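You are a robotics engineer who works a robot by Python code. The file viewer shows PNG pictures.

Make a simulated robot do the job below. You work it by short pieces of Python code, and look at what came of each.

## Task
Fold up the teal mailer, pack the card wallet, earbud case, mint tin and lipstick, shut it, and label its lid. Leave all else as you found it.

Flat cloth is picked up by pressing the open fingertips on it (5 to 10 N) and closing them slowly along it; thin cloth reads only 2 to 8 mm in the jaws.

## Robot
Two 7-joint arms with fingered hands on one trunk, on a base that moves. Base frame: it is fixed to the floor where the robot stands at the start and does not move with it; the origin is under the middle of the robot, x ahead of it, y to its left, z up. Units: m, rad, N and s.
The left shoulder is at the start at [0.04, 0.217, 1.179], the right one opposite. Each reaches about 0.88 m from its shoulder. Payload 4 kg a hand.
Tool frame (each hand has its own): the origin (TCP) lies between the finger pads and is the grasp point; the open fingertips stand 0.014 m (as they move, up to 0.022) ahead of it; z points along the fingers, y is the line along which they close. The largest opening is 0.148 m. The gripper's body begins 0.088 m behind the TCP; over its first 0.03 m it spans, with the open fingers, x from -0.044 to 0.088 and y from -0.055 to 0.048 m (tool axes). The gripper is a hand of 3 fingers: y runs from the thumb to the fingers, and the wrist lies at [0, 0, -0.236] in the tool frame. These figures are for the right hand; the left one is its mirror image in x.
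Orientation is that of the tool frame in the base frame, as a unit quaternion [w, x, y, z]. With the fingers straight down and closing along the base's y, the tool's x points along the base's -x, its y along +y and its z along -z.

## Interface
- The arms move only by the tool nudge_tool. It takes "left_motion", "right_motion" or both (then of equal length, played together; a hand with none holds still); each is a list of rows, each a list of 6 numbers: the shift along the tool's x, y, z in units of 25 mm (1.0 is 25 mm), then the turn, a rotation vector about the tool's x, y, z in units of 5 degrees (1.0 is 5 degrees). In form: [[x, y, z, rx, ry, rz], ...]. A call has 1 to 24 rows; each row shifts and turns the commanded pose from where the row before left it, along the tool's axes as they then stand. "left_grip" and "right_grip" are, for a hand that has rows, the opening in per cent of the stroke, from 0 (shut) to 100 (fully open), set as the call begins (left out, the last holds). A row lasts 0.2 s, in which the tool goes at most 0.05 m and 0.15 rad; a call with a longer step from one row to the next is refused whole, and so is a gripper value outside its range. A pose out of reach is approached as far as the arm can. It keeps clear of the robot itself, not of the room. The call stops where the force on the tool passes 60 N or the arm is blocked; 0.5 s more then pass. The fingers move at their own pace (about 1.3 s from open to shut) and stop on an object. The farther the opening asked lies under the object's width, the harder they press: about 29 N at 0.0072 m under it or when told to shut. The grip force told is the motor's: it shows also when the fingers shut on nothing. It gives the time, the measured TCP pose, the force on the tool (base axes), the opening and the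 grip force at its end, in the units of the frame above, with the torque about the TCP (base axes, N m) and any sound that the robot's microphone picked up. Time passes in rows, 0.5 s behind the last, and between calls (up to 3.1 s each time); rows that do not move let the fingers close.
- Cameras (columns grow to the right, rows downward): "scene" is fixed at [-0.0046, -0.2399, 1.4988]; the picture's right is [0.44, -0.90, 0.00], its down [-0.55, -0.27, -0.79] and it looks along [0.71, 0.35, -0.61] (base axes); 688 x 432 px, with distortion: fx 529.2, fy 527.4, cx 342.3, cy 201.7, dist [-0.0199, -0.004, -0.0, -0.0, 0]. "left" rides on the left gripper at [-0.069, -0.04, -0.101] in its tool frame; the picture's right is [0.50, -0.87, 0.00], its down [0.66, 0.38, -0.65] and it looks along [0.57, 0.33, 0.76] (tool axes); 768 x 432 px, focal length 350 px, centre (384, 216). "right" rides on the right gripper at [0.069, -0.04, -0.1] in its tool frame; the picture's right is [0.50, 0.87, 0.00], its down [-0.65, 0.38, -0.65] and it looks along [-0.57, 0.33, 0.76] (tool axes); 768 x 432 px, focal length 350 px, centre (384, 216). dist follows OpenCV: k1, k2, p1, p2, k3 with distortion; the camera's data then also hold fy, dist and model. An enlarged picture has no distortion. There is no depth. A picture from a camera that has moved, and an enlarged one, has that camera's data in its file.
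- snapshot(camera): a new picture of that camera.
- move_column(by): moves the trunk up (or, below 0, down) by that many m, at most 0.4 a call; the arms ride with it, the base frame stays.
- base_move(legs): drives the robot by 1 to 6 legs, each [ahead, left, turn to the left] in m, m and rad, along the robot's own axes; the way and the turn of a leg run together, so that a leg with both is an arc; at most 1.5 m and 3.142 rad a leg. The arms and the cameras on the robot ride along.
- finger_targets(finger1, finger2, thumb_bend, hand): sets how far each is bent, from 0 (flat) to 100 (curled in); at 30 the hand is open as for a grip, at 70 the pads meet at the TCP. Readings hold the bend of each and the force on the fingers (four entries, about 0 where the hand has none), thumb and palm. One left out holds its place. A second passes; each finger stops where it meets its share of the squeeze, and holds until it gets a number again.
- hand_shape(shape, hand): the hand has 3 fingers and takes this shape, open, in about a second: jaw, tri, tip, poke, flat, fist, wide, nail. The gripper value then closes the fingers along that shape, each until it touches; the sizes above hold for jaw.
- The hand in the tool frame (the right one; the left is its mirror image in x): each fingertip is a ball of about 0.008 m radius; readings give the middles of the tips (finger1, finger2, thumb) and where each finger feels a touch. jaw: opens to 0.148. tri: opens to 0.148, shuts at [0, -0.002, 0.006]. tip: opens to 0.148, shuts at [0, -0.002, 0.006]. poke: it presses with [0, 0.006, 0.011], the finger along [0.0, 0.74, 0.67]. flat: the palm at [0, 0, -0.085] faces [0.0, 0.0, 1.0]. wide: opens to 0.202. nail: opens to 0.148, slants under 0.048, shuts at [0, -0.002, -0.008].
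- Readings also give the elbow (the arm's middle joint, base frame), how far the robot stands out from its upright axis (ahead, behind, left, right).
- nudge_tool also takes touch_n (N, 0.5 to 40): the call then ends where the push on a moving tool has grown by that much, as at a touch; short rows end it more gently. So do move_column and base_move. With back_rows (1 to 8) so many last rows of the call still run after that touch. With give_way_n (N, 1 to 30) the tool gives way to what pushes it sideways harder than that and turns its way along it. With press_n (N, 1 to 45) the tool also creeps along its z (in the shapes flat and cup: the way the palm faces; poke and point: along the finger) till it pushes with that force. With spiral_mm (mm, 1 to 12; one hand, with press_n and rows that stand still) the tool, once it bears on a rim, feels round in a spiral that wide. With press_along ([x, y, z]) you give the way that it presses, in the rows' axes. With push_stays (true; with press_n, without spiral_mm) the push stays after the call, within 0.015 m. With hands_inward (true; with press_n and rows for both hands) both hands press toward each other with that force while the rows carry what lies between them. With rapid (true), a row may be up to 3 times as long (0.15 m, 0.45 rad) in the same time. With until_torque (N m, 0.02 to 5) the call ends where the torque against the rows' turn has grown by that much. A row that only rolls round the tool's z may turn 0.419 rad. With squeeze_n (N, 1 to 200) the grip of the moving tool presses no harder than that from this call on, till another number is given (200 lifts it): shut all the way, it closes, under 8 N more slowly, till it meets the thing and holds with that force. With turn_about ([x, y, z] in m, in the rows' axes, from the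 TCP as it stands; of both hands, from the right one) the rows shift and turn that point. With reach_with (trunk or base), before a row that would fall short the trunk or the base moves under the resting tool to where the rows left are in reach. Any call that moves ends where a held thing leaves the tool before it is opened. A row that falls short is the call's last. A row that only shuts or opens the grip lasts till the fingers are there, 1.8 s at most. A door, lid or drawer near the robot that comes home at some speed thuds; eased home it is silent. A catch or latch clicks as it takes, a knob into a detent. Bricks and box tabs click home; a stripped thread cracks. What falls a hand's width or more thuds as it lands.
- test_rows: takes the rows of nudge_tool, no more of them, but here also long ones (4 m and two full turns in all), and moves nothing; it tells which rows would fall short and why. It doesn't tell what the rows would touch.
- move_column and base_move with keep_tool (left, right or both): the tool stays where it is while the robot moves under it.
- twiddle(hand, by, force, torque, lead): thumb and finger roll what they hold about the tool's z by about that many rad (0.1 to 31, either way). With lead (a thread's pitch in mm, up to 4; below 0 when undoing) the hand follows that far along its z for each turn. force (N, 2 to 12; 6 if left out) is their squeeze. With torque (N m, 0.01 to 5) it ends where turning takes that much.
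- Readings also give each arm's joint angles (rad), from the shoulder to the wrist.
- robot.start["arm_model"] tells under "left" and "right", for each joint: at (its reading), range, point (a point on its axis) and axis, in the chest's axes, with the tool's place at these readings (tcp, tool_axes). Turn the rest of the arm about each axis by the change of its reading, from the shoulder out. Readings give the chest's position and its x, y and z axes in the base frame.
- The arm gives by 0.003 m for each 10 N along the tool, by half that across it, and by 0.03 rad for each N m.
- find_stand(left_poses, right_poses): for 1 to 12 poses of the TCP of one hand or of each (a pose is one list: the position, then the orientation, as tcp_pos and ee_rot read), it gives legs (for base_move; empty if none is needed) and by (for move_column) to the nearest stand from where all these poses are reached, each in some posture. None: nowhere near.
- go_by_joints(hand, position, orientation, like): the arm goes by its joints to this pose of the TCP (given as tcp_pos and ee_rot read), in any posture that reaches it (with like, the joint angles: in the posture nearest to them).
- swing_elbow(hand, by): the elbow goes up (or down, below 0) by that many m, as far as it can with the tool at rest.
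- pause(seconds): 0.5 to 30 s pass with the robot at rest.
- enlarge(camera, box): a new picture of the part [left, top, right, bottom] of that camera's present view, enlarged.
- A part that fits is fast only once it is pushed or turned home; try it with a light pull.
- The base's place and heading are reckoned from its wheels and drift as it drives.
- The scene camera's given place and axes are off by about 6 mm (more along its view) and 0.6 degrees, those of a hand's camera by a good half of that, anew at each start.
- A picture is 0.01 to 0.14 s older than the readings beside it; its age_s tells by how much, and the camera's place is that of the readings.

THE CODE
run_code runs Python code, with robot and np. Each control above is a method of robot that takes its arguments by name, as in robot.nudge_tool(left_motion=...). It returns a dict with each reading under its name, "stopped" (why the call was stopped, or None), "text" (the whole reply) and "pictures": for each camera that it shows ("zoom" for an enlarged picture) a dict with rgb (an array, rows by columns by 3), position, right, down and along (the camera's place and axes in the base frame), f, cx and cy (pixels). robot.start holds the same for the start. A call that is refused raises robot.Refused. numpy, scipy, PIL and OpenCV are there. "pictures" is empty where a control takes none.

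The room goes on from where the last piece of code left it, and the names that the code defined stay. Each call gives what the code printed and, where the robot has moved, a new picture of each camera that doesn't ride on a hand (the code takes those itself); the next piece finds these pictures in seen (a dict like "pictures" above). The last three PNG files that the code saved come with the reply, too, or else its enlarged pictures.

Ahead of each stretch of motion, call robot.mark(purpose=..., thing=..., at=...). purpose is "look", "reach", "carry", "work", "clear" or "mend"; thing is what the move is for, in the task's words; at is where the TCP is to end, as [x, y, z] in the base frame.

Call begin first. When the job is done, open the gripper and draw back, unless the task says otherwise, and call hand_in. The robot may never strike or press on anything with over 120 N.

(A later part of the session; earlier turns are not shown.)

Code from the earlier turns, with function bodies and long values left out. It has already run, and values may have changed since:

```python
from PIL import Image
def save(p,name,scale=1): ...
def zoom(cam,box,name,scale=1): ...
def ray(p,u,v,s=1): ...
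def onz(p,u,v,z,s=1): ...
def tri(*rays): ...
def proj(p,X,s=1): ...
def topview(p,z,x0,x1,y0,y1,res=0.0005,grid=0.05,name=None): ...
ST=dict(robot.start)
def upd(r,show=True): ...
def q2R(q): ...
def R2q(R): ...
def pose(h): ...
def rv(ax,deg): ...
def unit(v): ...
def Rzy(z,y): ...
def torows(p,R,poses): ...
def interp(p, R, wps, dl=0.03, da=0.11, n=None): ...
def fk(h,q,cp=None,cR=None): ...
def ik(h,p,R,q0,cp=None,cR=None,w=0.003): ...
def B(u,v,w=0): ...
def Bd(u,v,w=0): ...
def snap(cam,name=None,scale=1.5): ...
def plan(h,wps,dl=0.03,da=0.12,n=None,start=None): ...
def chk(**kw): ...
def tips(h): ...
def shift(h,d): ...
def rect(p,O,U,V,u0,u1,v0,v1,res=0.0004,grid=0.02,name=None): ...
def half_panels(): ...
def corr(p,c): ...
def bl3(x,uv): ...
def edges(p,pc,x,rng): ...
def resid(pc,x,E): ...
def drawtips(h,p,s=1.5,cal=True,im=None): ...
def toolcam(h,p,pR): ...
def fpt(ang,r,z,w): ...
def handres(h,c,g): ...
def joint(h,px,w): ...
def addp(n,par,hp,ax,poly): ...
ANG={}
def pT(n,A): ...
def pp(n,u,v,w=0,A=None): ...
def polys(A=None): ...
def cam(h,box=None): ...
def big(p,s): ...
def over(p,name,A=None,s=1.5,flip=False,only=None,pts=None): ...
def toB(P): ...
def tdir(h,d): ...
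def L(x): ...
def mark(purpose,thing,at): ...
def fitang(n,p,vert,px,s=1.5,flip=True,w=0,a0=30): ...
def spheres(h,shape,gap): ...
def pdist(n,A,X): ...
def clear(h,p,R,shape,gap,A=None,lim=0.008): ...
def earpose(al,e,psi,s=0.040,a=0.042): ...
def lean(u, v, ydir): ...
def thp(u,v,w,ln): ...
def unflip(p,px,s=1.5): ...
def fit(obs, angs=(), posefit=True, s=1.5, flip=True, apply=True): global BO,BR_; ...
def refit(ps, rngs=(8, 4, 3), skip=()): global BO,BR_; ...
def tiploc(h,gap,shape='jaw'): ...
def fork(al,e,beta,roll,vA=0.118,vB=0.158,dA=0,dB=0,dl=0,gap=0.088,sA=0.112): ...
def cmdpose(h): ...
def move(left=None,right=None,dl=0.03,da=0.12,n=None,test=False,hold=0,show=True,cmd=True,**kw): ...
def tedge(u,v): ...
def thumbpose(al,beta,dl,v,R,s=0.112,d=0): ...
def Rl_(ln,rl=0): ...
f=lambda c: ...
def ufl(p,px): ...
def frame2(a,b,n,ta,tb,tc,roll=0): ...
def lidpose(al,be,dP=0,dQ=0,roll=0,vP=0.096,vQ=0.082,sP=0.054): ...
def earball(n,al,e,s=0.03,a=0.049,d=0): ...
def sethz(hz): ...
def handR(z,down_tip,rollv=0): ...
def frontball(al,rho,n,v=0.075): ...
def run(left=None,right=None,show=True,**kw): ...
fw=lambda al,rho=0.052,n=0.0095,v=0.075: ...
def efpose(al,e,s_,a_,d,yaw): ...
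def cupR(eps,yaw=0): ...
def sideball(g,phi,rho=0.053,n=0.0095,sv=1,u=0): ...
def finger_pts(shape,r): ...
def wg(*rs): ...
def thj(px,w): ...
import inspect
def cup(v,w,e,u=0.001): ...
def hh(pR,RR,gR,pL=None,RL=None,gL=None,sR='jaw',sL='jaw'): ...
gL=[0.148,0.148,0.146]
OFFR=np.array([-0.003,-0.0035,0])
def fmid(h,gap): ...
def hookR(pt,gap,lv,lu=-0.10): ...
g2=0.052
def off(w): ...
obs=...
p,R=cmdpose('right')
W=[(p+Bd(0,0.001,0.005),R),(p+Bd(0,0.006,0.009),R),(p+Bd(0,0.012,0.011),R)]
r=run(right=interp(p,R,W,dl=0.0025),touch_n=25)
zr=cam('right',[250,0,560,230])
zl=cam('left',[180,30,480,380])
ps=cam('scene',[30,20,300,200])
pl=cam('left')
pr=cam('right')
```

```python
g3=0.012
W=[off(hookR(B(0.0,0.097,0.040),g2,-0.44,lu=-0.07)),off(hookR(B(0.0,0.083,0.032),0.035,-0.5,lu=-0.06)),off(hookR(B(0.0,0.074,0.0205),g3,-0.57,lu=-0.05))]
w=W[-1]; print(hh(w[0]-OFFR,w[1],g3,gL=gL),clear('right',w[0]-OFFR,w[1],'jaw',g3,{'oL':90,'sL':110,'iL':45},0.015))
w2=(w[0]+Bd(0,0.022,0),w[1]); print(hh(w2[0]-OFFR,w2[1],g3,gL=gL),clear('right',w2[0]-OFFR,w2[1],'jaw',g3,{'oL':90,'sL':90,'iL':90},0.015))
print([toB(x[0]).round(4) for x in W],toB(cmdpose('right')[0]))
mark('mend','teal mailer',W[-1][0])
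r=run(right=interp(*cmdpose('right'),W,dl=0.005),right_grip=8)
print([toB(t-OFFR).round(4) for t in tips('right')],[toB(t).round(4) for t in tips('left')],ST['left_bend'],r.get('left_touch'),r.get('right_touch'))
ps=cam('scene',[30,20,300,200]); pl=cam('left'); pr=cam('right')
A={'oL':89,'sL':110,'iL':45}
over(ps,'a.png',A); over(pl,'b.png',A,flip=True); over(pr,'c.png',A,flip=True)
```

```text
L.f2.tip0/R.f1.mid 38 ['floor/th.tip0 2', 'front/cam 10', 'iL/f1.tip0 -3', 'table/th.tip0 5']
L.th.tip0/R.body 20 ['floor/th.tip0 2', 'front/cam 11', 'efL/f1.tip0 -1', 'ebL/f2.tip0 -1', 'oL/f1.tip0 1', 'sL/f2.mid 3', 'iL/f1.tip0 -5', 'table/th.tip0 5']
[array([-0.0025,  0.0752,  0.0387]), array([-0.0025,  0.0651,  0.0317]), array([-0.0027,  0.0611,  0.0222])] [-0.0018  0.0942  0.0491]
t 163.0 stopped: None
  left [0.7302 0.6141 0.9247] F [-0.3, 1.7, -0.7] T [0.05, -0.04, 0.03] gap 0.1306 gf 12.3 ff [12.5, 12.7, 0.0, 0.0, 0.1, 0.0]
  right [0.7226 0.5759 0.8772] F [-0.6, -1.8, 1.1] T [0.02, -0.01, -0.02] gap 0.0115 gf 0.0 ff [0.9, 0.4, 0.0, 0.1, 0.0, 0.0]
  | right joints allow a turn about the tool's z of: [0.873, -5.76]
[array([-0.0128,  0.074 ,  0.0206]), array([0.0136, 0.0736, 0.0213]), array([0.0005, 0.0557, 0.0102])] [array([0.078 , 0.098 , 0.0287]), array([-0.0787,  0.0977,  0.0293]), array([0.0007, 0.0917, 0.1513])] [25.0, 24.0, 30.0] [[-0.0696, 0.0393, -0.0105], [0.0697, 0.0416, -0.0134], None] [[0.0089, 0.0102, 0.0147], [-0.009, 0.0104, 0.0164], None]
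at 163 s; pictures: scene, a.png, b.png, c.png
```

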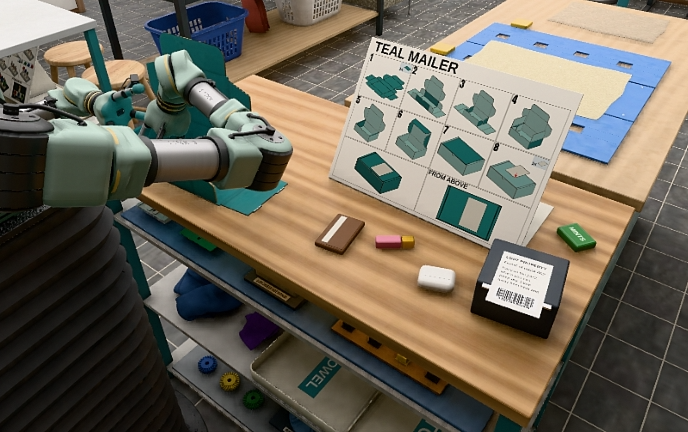

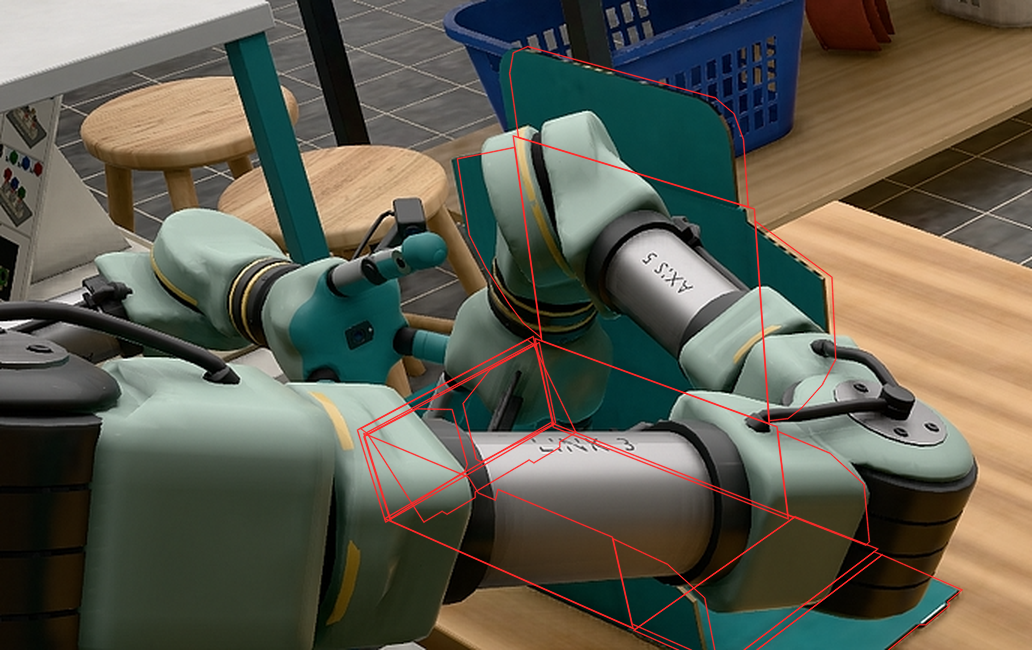

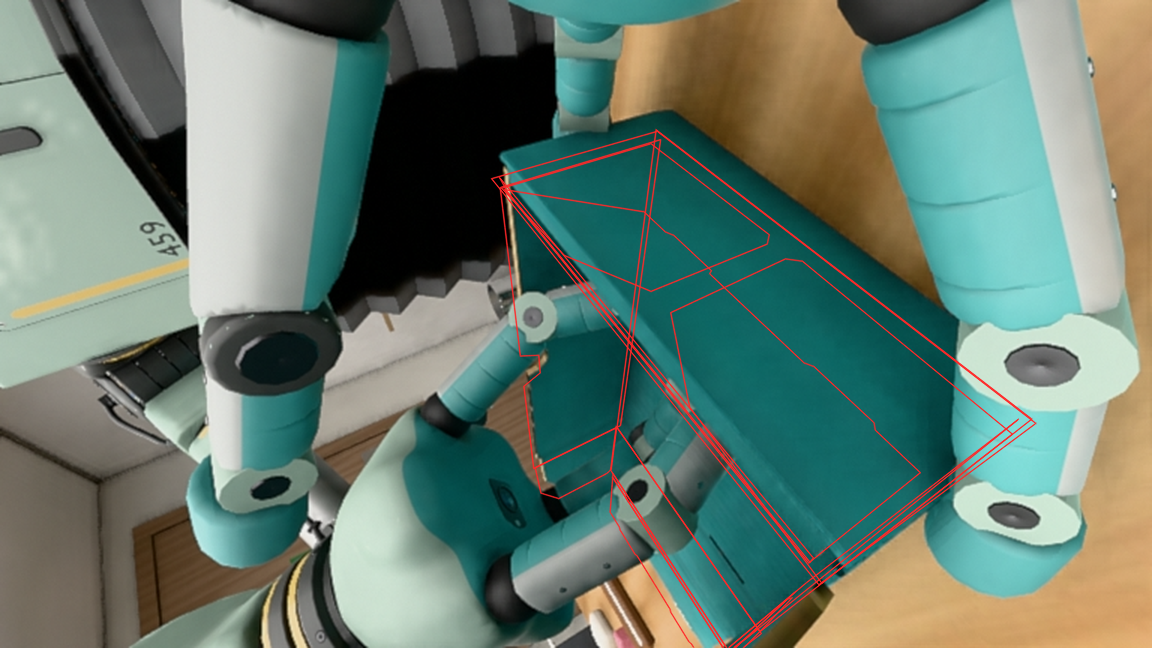

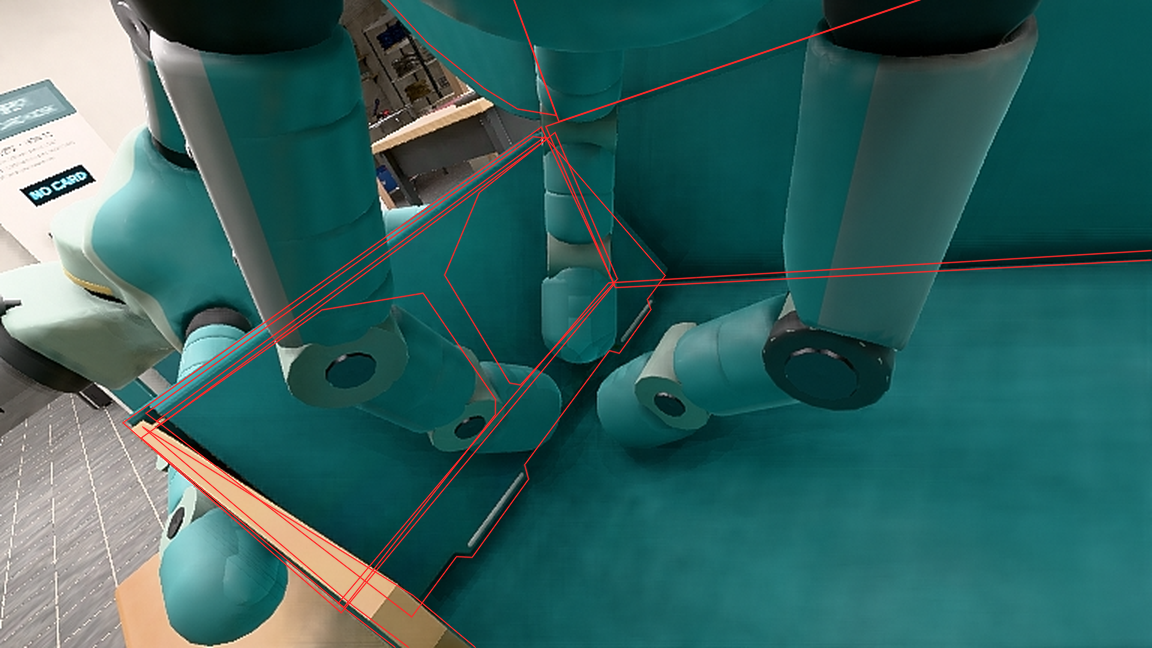

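```python
p,R=cmdpose('right')
W=[(p+Bd(0,0.012,0.0005),R),(p+Bd(0,0.026,0.003),R),(p+Bd(0,0.040,0.003),R)]
mark('work','teal mailer',W[-1][0])
r=run(right=interp(p,R,W,dl=0.003),touch_n=27)
print([toB(t-OFFR).round(4) for t in tips('right')],[toB(t).round(4) for t in tips('left')],ST['left_bend'],r.get('left_touch'),r.get('right_touch'))
zr=cam('right',[250,0,560,230]); zl=cam('left',[180,30,480,380]); pr=cam('right')
Image.fromarray(np.ascontiguousarray(big(zr,1.5)[::-1,::-1])).save('a.png')
Image.fromarray(np.ascontiguousarray(big(zl,1.5)[::-1,::-1])).save('b.png')
Image.fromarray(np.ascontiguousarray(big(pr,1.5)[::-1,::-1])).save('c.png')
```

```text
t 166.4 stopped: None
  left [0.7324 0.6216 0.9245] F [1.4, 16.4, 1.9] T [0.66, -0.05, -0.1] gap 0.1306 gf 14.0 ff [13.3, 14.7, 0.1, 0.0, 0.0, 0.0]
  right [0.7285 0.6097 0.8791] F [-2.2, -16.2, -2.3] T [0.14, -0.01, 0.02] gap 0.0118 gf 0.0 ff [9.1, 7.8, 0.0, 0.0, 0.0, 0.0]
  | right joints allow a turn about the tool's z of: [0.873, -5.76]
[array([-0.0096,  0.108 ,  0.0219]), array([0.0139, 0.1084, 0.023 ]), array([0.0024, 0.0899, 0.0121])] [array([0.0793, 0.1071, 0.0286]), array([-0.0769,  0.1079,  0.0284]), array([0.0019, 0.0975, 0.1509])] [25.0, 24.0, 30.0] [[-0.0699, 0.0395, -0.013], [0.0704, 0.0409, -0.0147], None] [[0.0258, 0.0223, -0.0041], [-0.0259, 0.0238, -0.0039], None]
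at 166 s; pictures: scene, a.png, b.png, c.png
```

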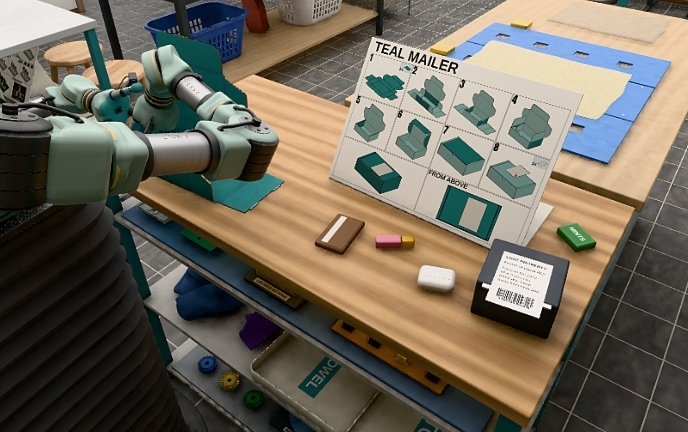

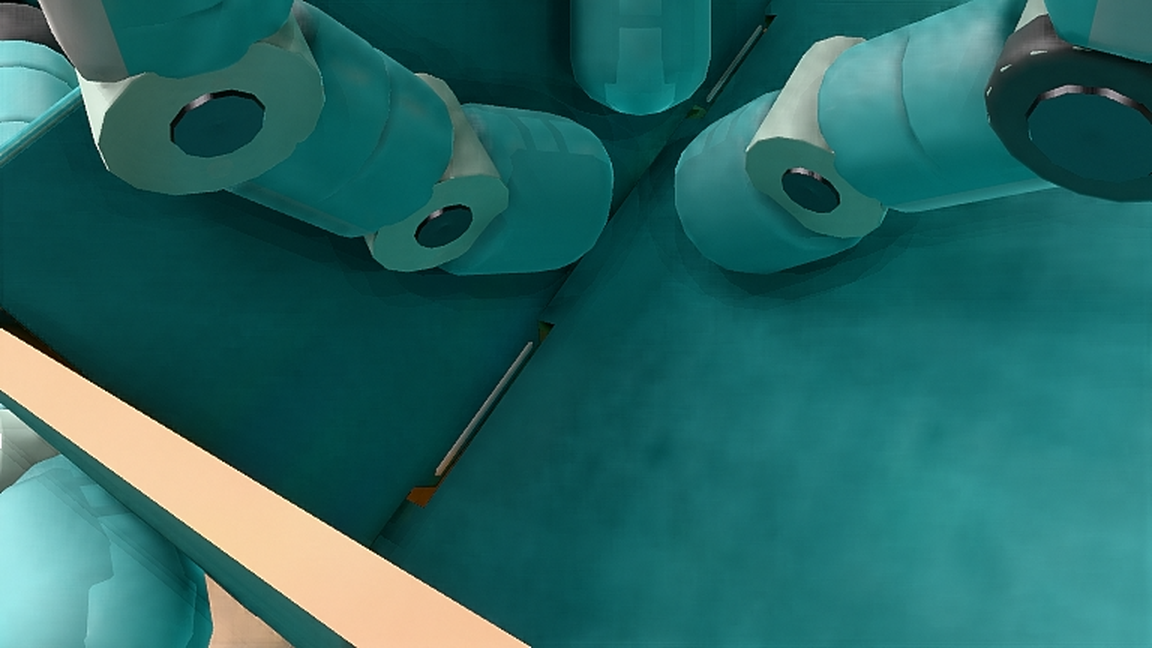

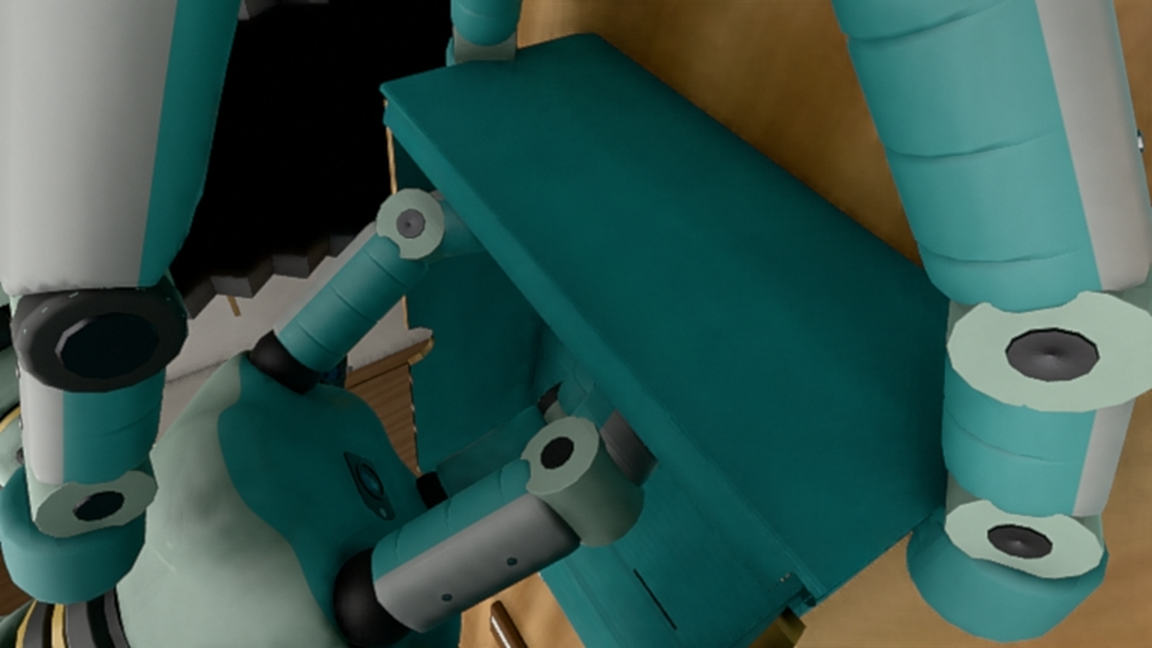

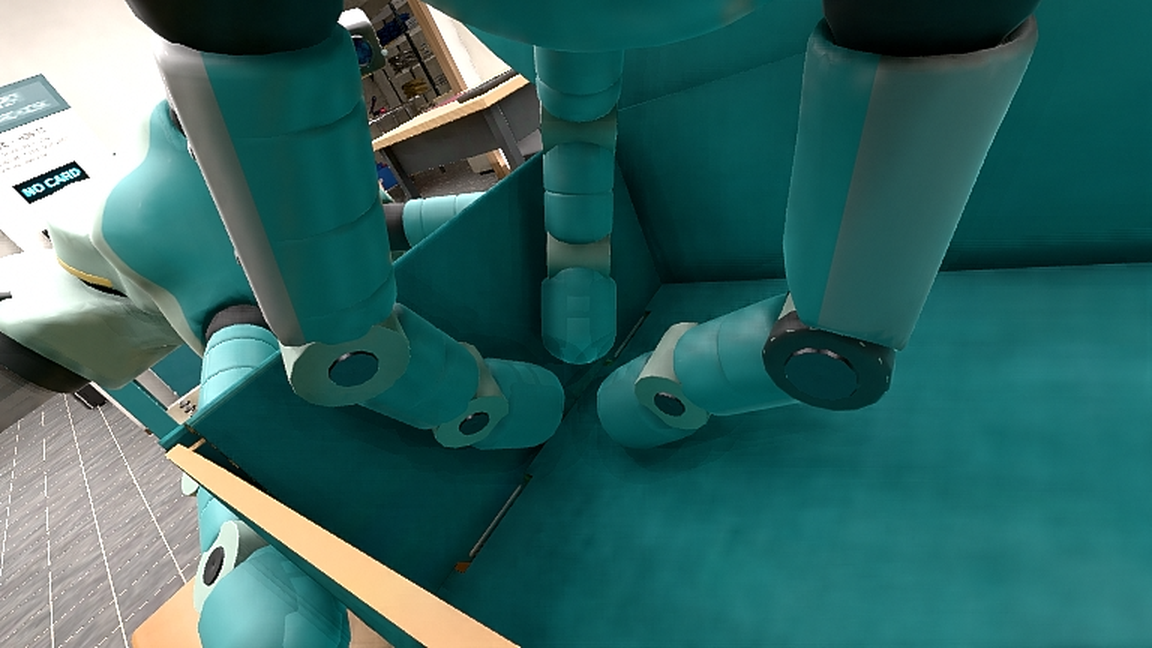

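```python
p,R=cmdpose('right')
W=[(p+Bd(0,0.001,-0.006),R)]
mark('work','teal mailer',W[-1][0])
r=run(right=interp(p,R,W,dl=0.002),touch_n=20)
print(r['text'])
print([toB(t-OFFR).round(4) for t in tips('right')])
zr=cam('right',[330,30,480,150]); zl=cam('left',[180,30,480,380]); 
Image.fromarray(np.ascontiguousarray(big(zr,1.5)[::-1,::-1])).save('a.png')
Image.fromarray(np.ascontiguousarray(big(zl,1.5)[::-1,::-1])).save('b.png')
```

```text
t 167.5 stopped: None
  left [0.7323 0.6218 0.9243] F [2.5, 17.2, 0.2] T [0.7, -0.06, -0.17] gap 0.1306 gf 13.8 ff [13.7, 14.3, 0.0, 0.1, 0.0, 0.0]
  right [0.7288 0.6104 0.8766] F [-2.7, -18.4, 6.5] T [0.27, -0.03, 0.05] gap 0.0124 gf 0.2 ff [10.1, 8.6, 0.1, 0.1, 0.0, 0.0]
  | right joints allow a turn about the tool's z of: [0.873, -5.76]
t: 167.5
left_tcp_pos: [0.7323, 0.6218, 0.9243]
left_ee_rot: [-0.04, 0.038, 0.715, -0.697]
left_contact_force: [2.5, 17.2, 0.2]
left_wrist_torque: [0.7, -0.06, -0.17]
left_finger_gap: 0.1306
left_finger_force: 13.8
left_shape: fingers
left_bend: [25.0, 24.0, 30.0]
left_finger forces: [13.7, 14.3, 0.0, 0.1, 0.0, 0.0]
left_fingertips: [[-0.0789, 0.041, 0.002], [0.0785, 0.0419, 0.0002], [0.0003, -0.0811, 0.0081]]
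left_touch: [[-0.0703, 0.0403, -0.0135], [0.0712, 0.041, -0.0164], -]
left_joint angles: [0.504, 0.654, -0.51, 1.459, -1.285, 1.503, -1.911]
left_elbow: [0.49, 0.949, 0.9314]
right_tcp_pos: [0.7288, 0.6104, 0.8766]
right_ee_rot: [0.042, 0.054, 0.965, 0.254]
right_contact_force: [-2.7, -18.4, 6.5]
right_wrist_torque: [0.27, -0.03, 0.05]
right_finger_gap: 0.0124
right_finger_force: 0.2
right_shape: jaw
right_bend: [67.0, 67.0, 67.0]
right_finger forces: [10.1, 8.6, 0.1, 0.1, 0.0, 0.0]
right_fingertips: [[0.0117, 0.0065, 0.0061], [-0.0119, 0.007, 0.0064], [0.0001, -0.0143, 0.0063]]
right_touch: [[0.0262, 0.023, -0.0049], [-0.0255, 0.0234, -0.0033], -]
right_joint angles: [1.124, 0.211, -1.269, 1.684, -2.393, 1.525, 2.496]
right_elbow: [0.5899, 0.2432, 1.0329]
right joints allow a turn about the tool's z of: [0.873, -5.76]
trunk travel left (down, up): [-0.352, 0.154]
robot x, y, heading: [0.2433, 0.5446, -0.093]
stands out: [0.575, 0.276, 0.506, 0.328]
chest position: [0.2498, 0.5438, 1.1802]
chest axes: [[0.9953, -0.0966, -0.0039], [0.0966, 0.9953, -0.0009], [0.004, 0.0005, 1.0]]
[array([-0.0094,  0.1087,  0.0194]), array([0.0142, 0.1091, 0.0206]), array([0.0026, 0.0907, 0.0096])]
at 168 s; pictures: scene, a.png, b.png
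```

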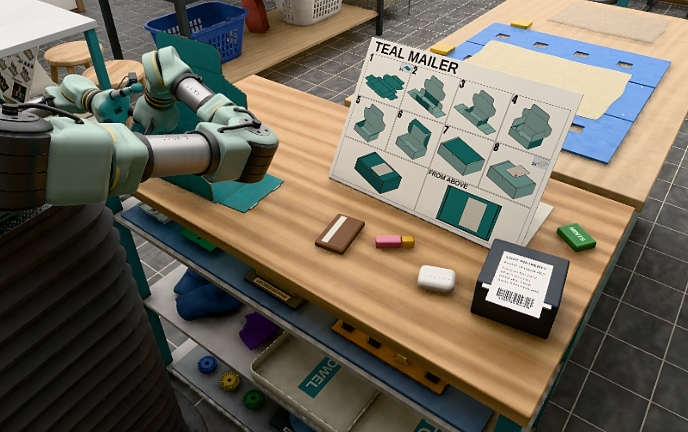

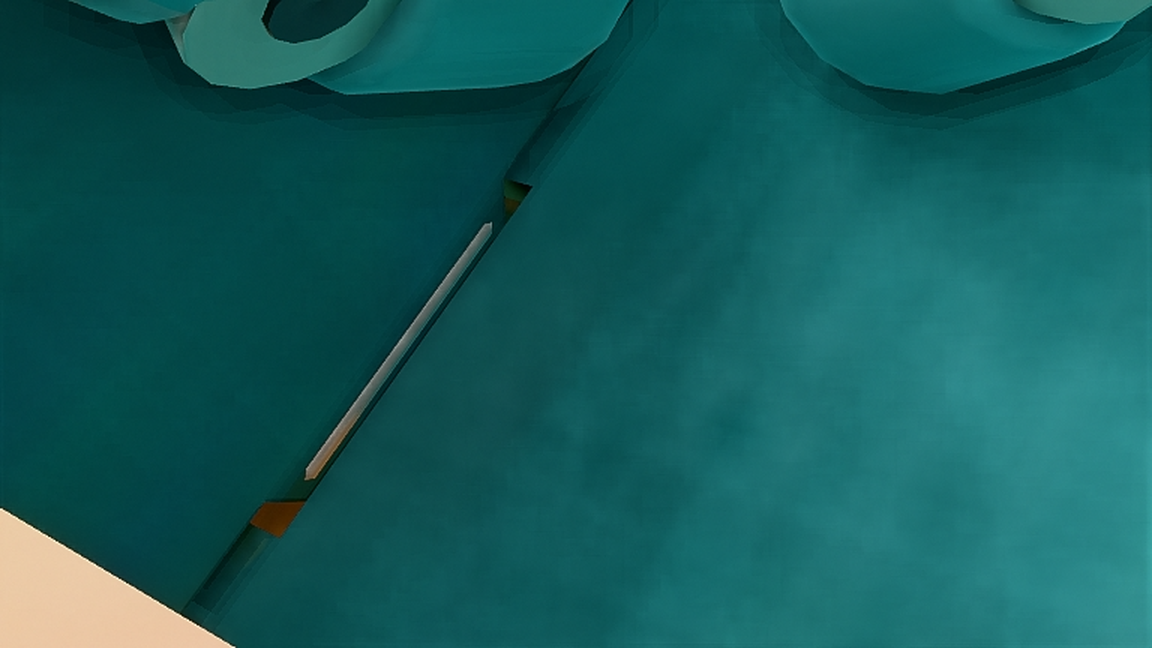

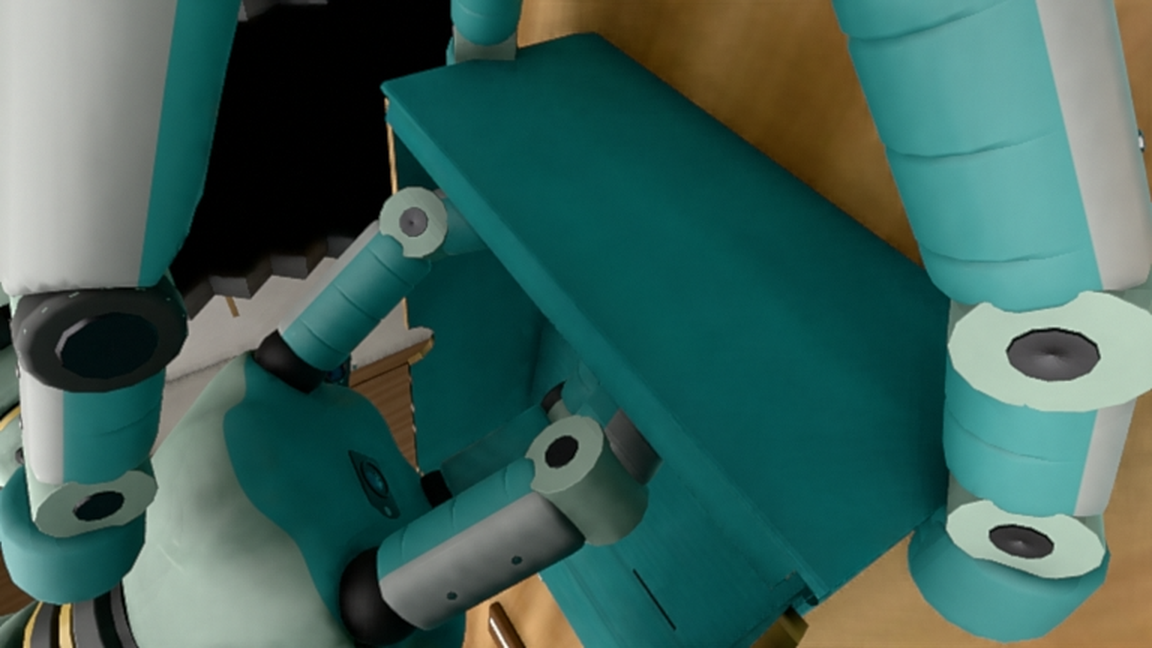

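```python
print([k for k in ST.keys()])
zr=cam('right',[320,170,390,250])
Image.fromarray(np.ascontiguousarray(big(zr,1.5)[::-1,::-1])).save('a.png')
zr2=cam('right',[600,90,700,190])
Image.fromarray(np.ascontiguousarray(big(zr2,1.5)[::-1,::-1])).save('b.png')
```

```text
['stopped', 'text', 't', 'left_tcp_pos', 'left_ee_rot', 'left_contact_force', 'left_wrist_torque', 'left_finger_gap', 'left_finger_force', 'left_shape', 'left_bend', 'left_finger forces', 'left_fingertips', 'left_joint angles', 'left_elbow', 'right_tcp_pos', 'right_ee_rot', 'right_contact_force', 'right_wrist_torque', 'right_finger_gap', 'right_finger_force', 'right_shape', 'right_bend', 'right_finger forces', 'right_fingertips', 'right_joint angles', 'right_elbow', 'trunk travel left (down, up)', 'robot x, y, heading', 'stands out', 'chest position', 'chest axes', 'pictures', 'arm_model', "left joints allow a turn about the tool's z of", "right joints allow a turn about the tool's z of", 'right_touch', 'stopped in row 10 (right hand)', 'left_mean force', 'right_mean force', 'right_still pressing with', 'left_touch', 'stopped in row 9 (left hand)', 'stopped in row 13 (left hand)', 'stopped in row 6 (left hand)', 'stopped in row 14 (right hand)']
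at 168 s; pictures: a.png, b.png
```

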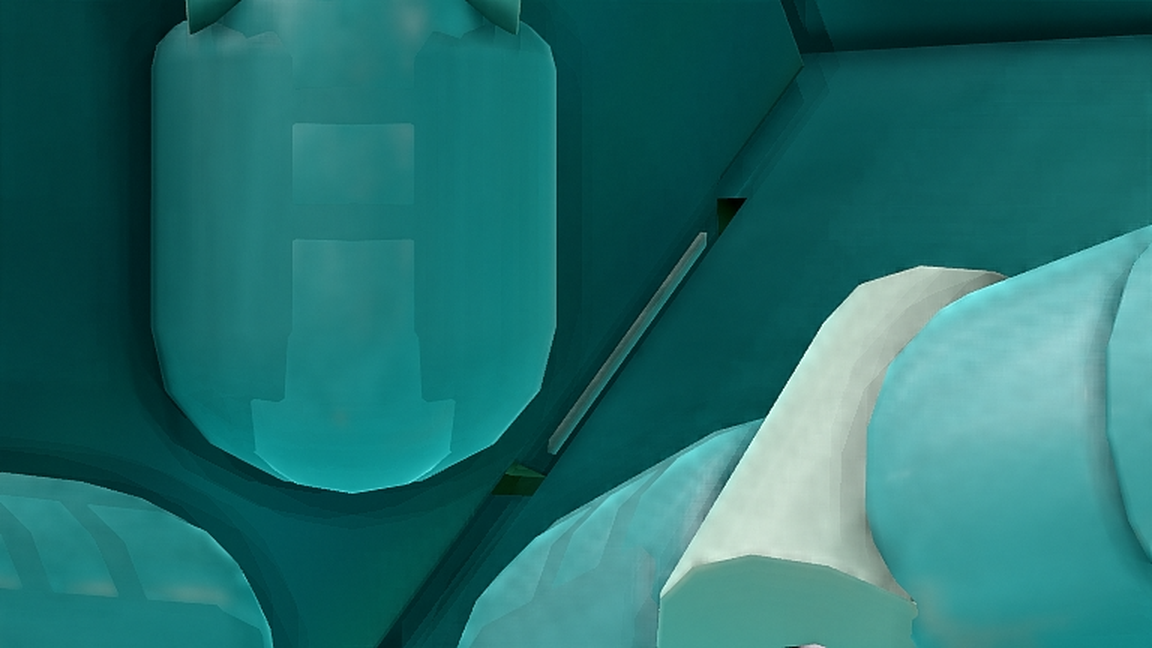

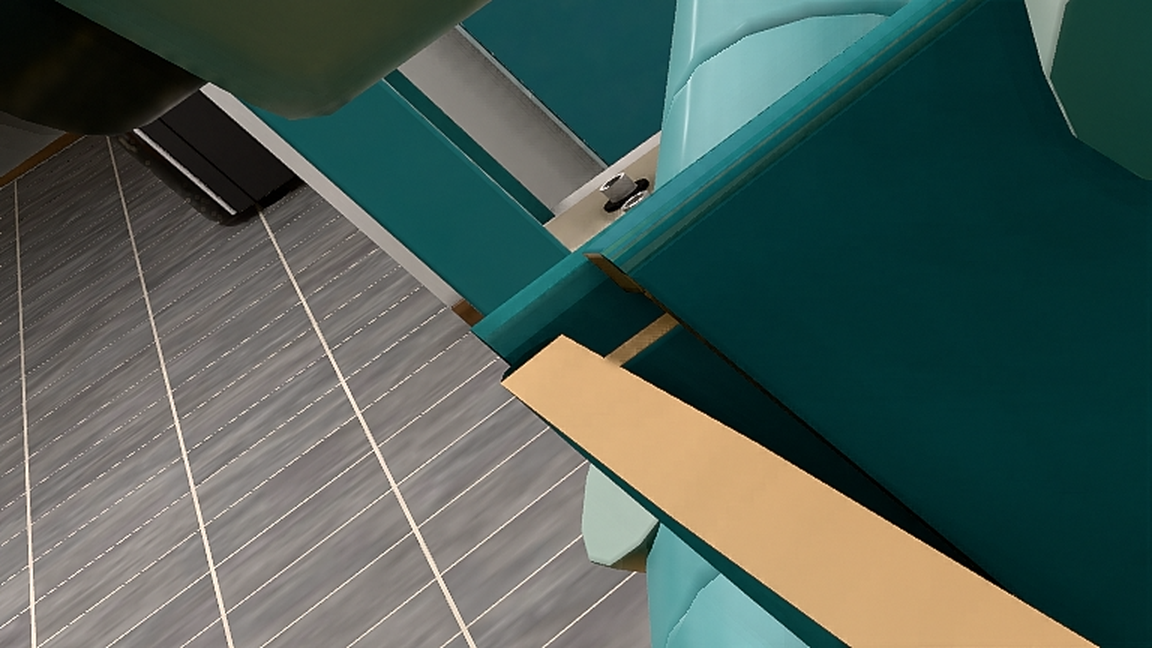

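```python
p,R=cmdpose('right')
W=[(p+Bd(0,0.001,-0.006),R)]
mark('work','teal mailer',W[-1][0])
r=run(right=interp(p,R,W,dl=0.002),touch_n=20)
print([toB(t-OFFR).round(4) for t in tips('right')],r.get('right_touch'))
zr=cam('right',[330,30,480,150]); zl=cam('left',[180,30,480,380]); 
Image.fromarray(np.ascontiguousarray(big(zr,1.5)[::-1,::-1])).save('a.png')
Image.fromarray(np.ascontiguousarray(big(zl,1.5)[::-1,::-1])).save('b.png')
```

```text
t 169.0 stopped: None
  left [0.7323 0.6217 0.9243] F [3.1, 17.8, 0.2] T [0.68, -0.05, -0.16] gap 0.1306 gf 13.8 ff [13.5, 14.4, 0.0, 0.0, 0.1, 0.0]
  right [0.7292 0.6113 0.8725] F [-2.9, -20.2, 10.7] T [0.19, 0.01, 0.08] gap 0.0119 gf 0.1 ff [11.1, 8.2, 0.1, 0.0, 3.4, 0.0]
  | right joints allow a turn about the tool's z of: [0.873, -5.934]
  | heard: click, click
[array([-0.0087,  0.1103,  0.0153]), array([0.014 , 0.1098, 0.0172]), array([0.0026, 0.0934, 0.0069])] [[0.0254, 0.0222, -0.0033], [-0.0135, 0.0139, 0.011], [0.0042, -0.0123, 0.0145]]
at 169 s; pictures: scene, a.png, b.png
```

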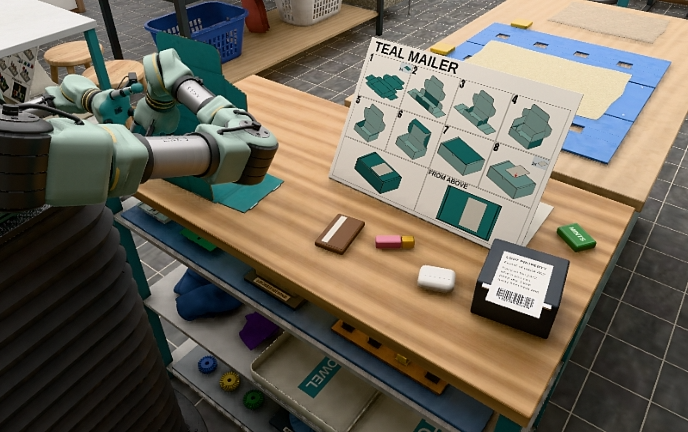

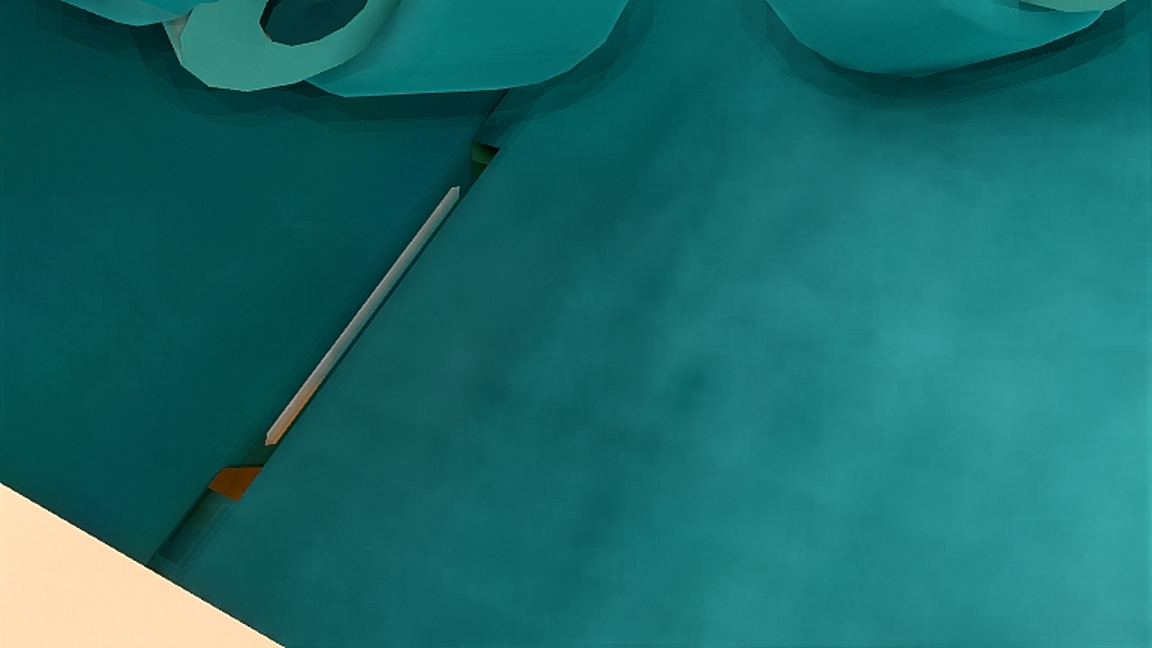

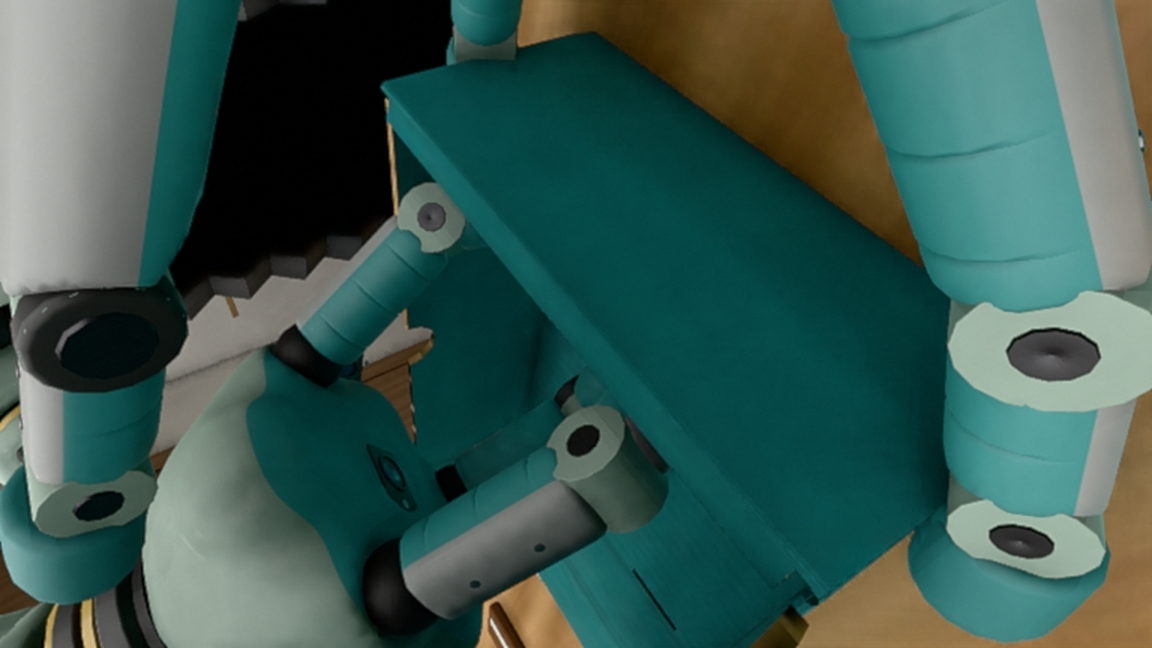

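```python
p,R=cmdpose('right'); pm,_=pose('right')
Rv=lean(0,0,(0,1,0))
W=[(p+Bd(0,-0.018,0.007),R),(p+Bd(0,-0.045,0.022),R),(B(-0.008,-0.05,0.075),lean(-0.08,-0.3,(0,1,0))),(B(-0.003,-0.225,0.10),Rv)]
ANG.update({'oL':90,'sL':90,'iL':90,'efL':90,'ebL':90,'front':91,'back':91})
for q in interp(p,R,W,dl=0.03)[1:]: print(toB(q[0]).round(3),clear('right',q[0],q[1],'jaw',0.012,None,0.012))
mark('clear','teal mailer',W[-1][0])
P1=interp(p,R,W[:2],dl=0.012)+interp(*W[1],W[2:],dl=0.03)
r=run(right=P1)
print([toB(t).round(4) for t in tips('left')],ST['left_bend'],r.get('left_touch'))
ps=cam('scene',[60,20,330,230]); pl=cam('left'); pr=cam('right')
over(ps,'a.png'); over(pl,'b.png',flip=True); over(pr,'c.png',flip=True)
```

```text
[-0.004  0.052  0.038] []
[-0.005  0.025  0.048] []
[-0.006 -0.002  0.058] []
[-0.007 -0.029  0.067] []
[-0.008 -0.056  0.076] []
[-0.007 -0.084  0.08 ] []
[-0.006 -0.112  0.084] []
[-0.005 -0.14   0.088] []
[-0.005 -0.169  0.092] []
[-0.004 -0.197  0.096] []
[-0.003 -0.225  0.1  ] []
t 172.7 stopped: None
  left [0.7306 0.6117 0.924 ] F [0.7, 0.3, -0.5] T [-0.03, 0.0, 0.0] gap 0.13 gf 12.8 ff [12.8, 12.9, 0.1, 0.1, 0.0, 0.0]
  right [0.6904 0.2921 0.956 ] F [0.2, 1.0, -0.3] T [0.02, 0.02, -0.02] gap 0.0116 gf 0.1 ff [0.0, 0.1, 0.1, 0.1, 0.0, 0.1]
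  | right joints allow a turn about the tool's z of: [1.396, -5.236]
[array([0.0789, 0.0952, 0.0292]), array([-0.078 ,  0.0952,  0.0285]), array([0.0014, 0.0891, 0.1506])] [25.0, 24.0, 30.0] [[-0.0704, 0.0396, -0.0113], [0.0713, 0.0406, -0.0136], None]
at 173 s; pictures: scene, a.png, b.png, c.png
```

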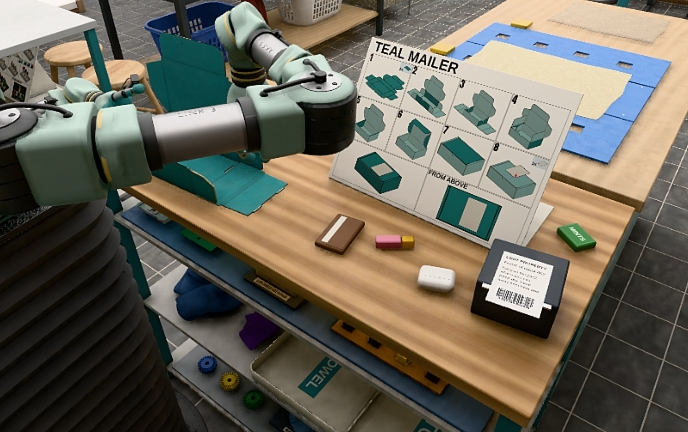

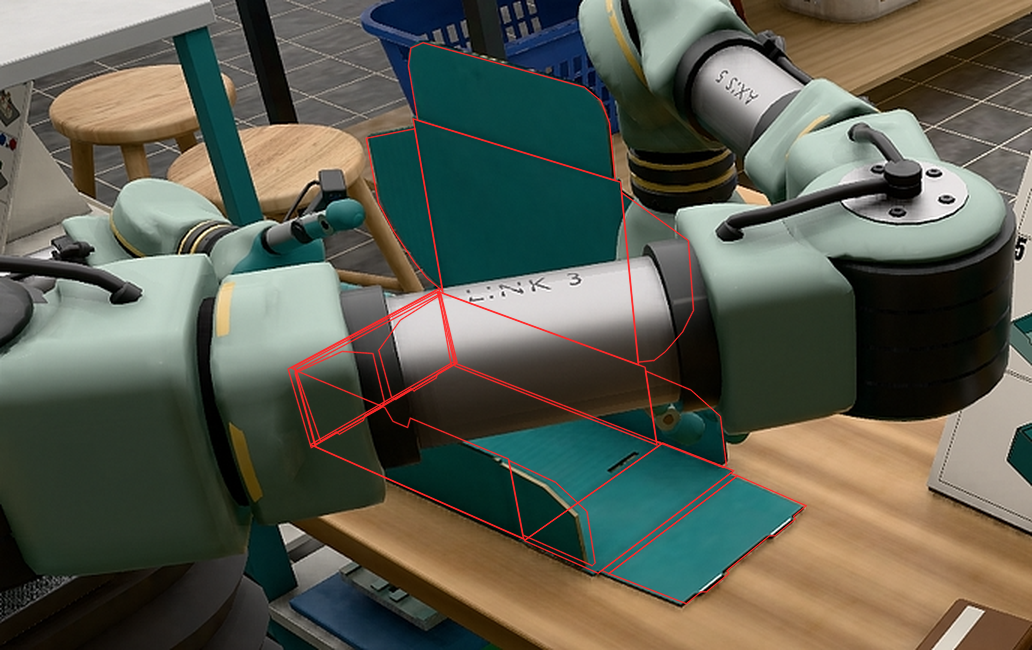

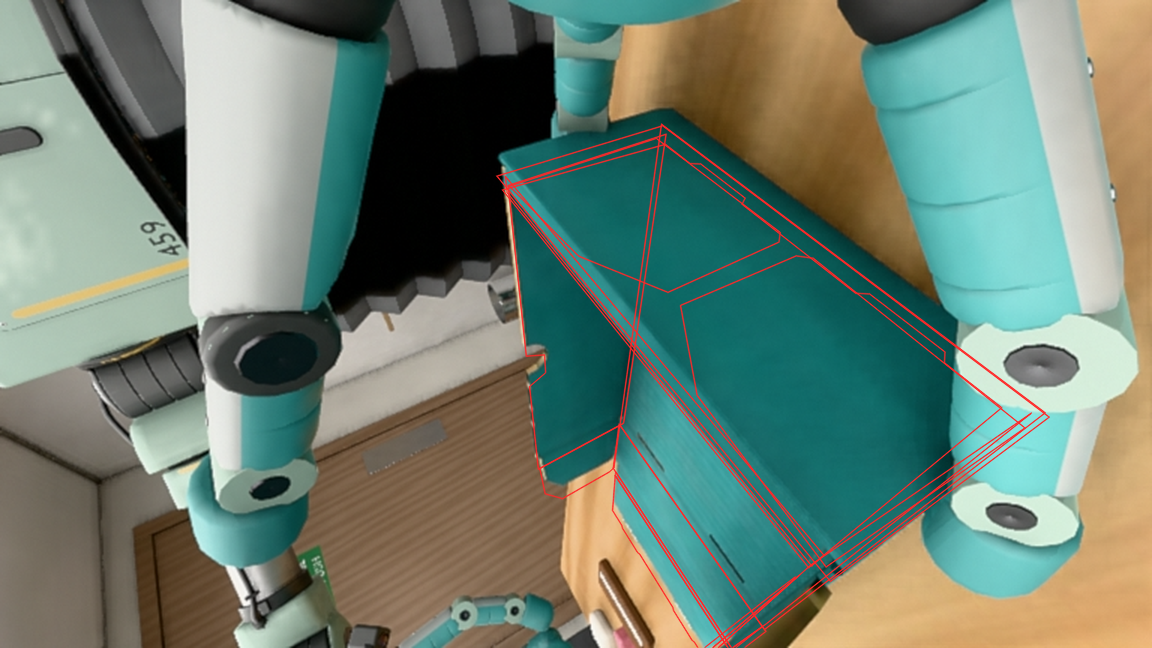

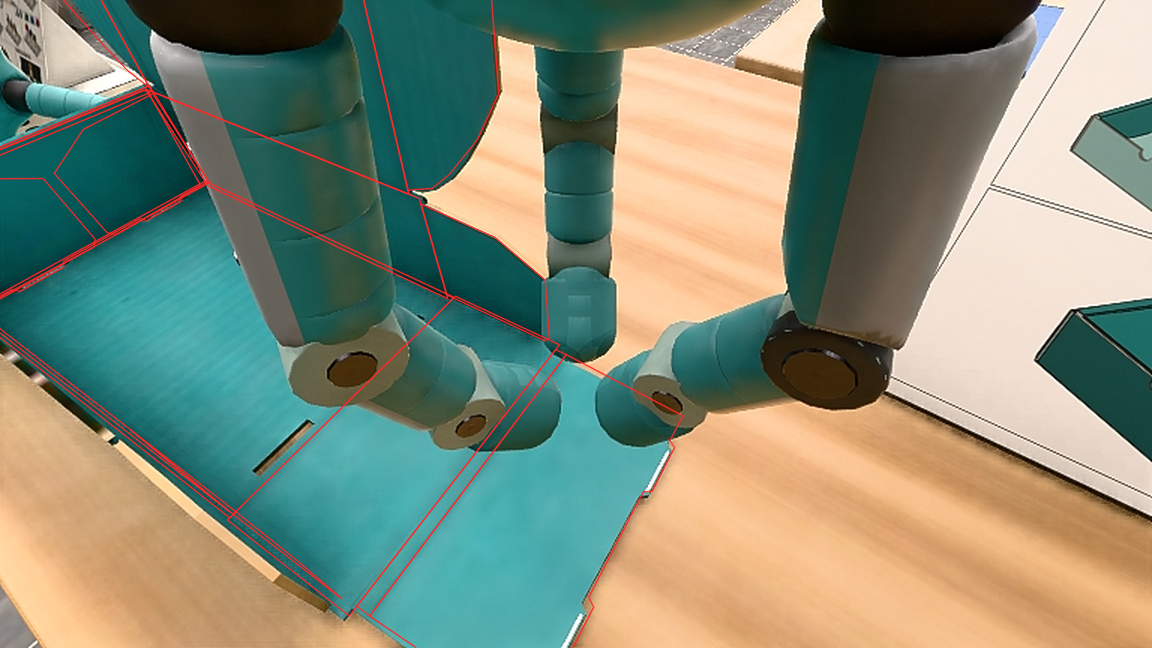

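```python
z1=cam('right',[290,0,620,186]); z2=cam('right',[380,200,620,432])
over(z1,'a.png',flip=True); over(z2,'b.png',flip=True)
z3=cam('scene',[170,130,300,225]); over(z3,'c.png')
```

```text
at 173 s; pictures: a.png, b.png, c.png
```

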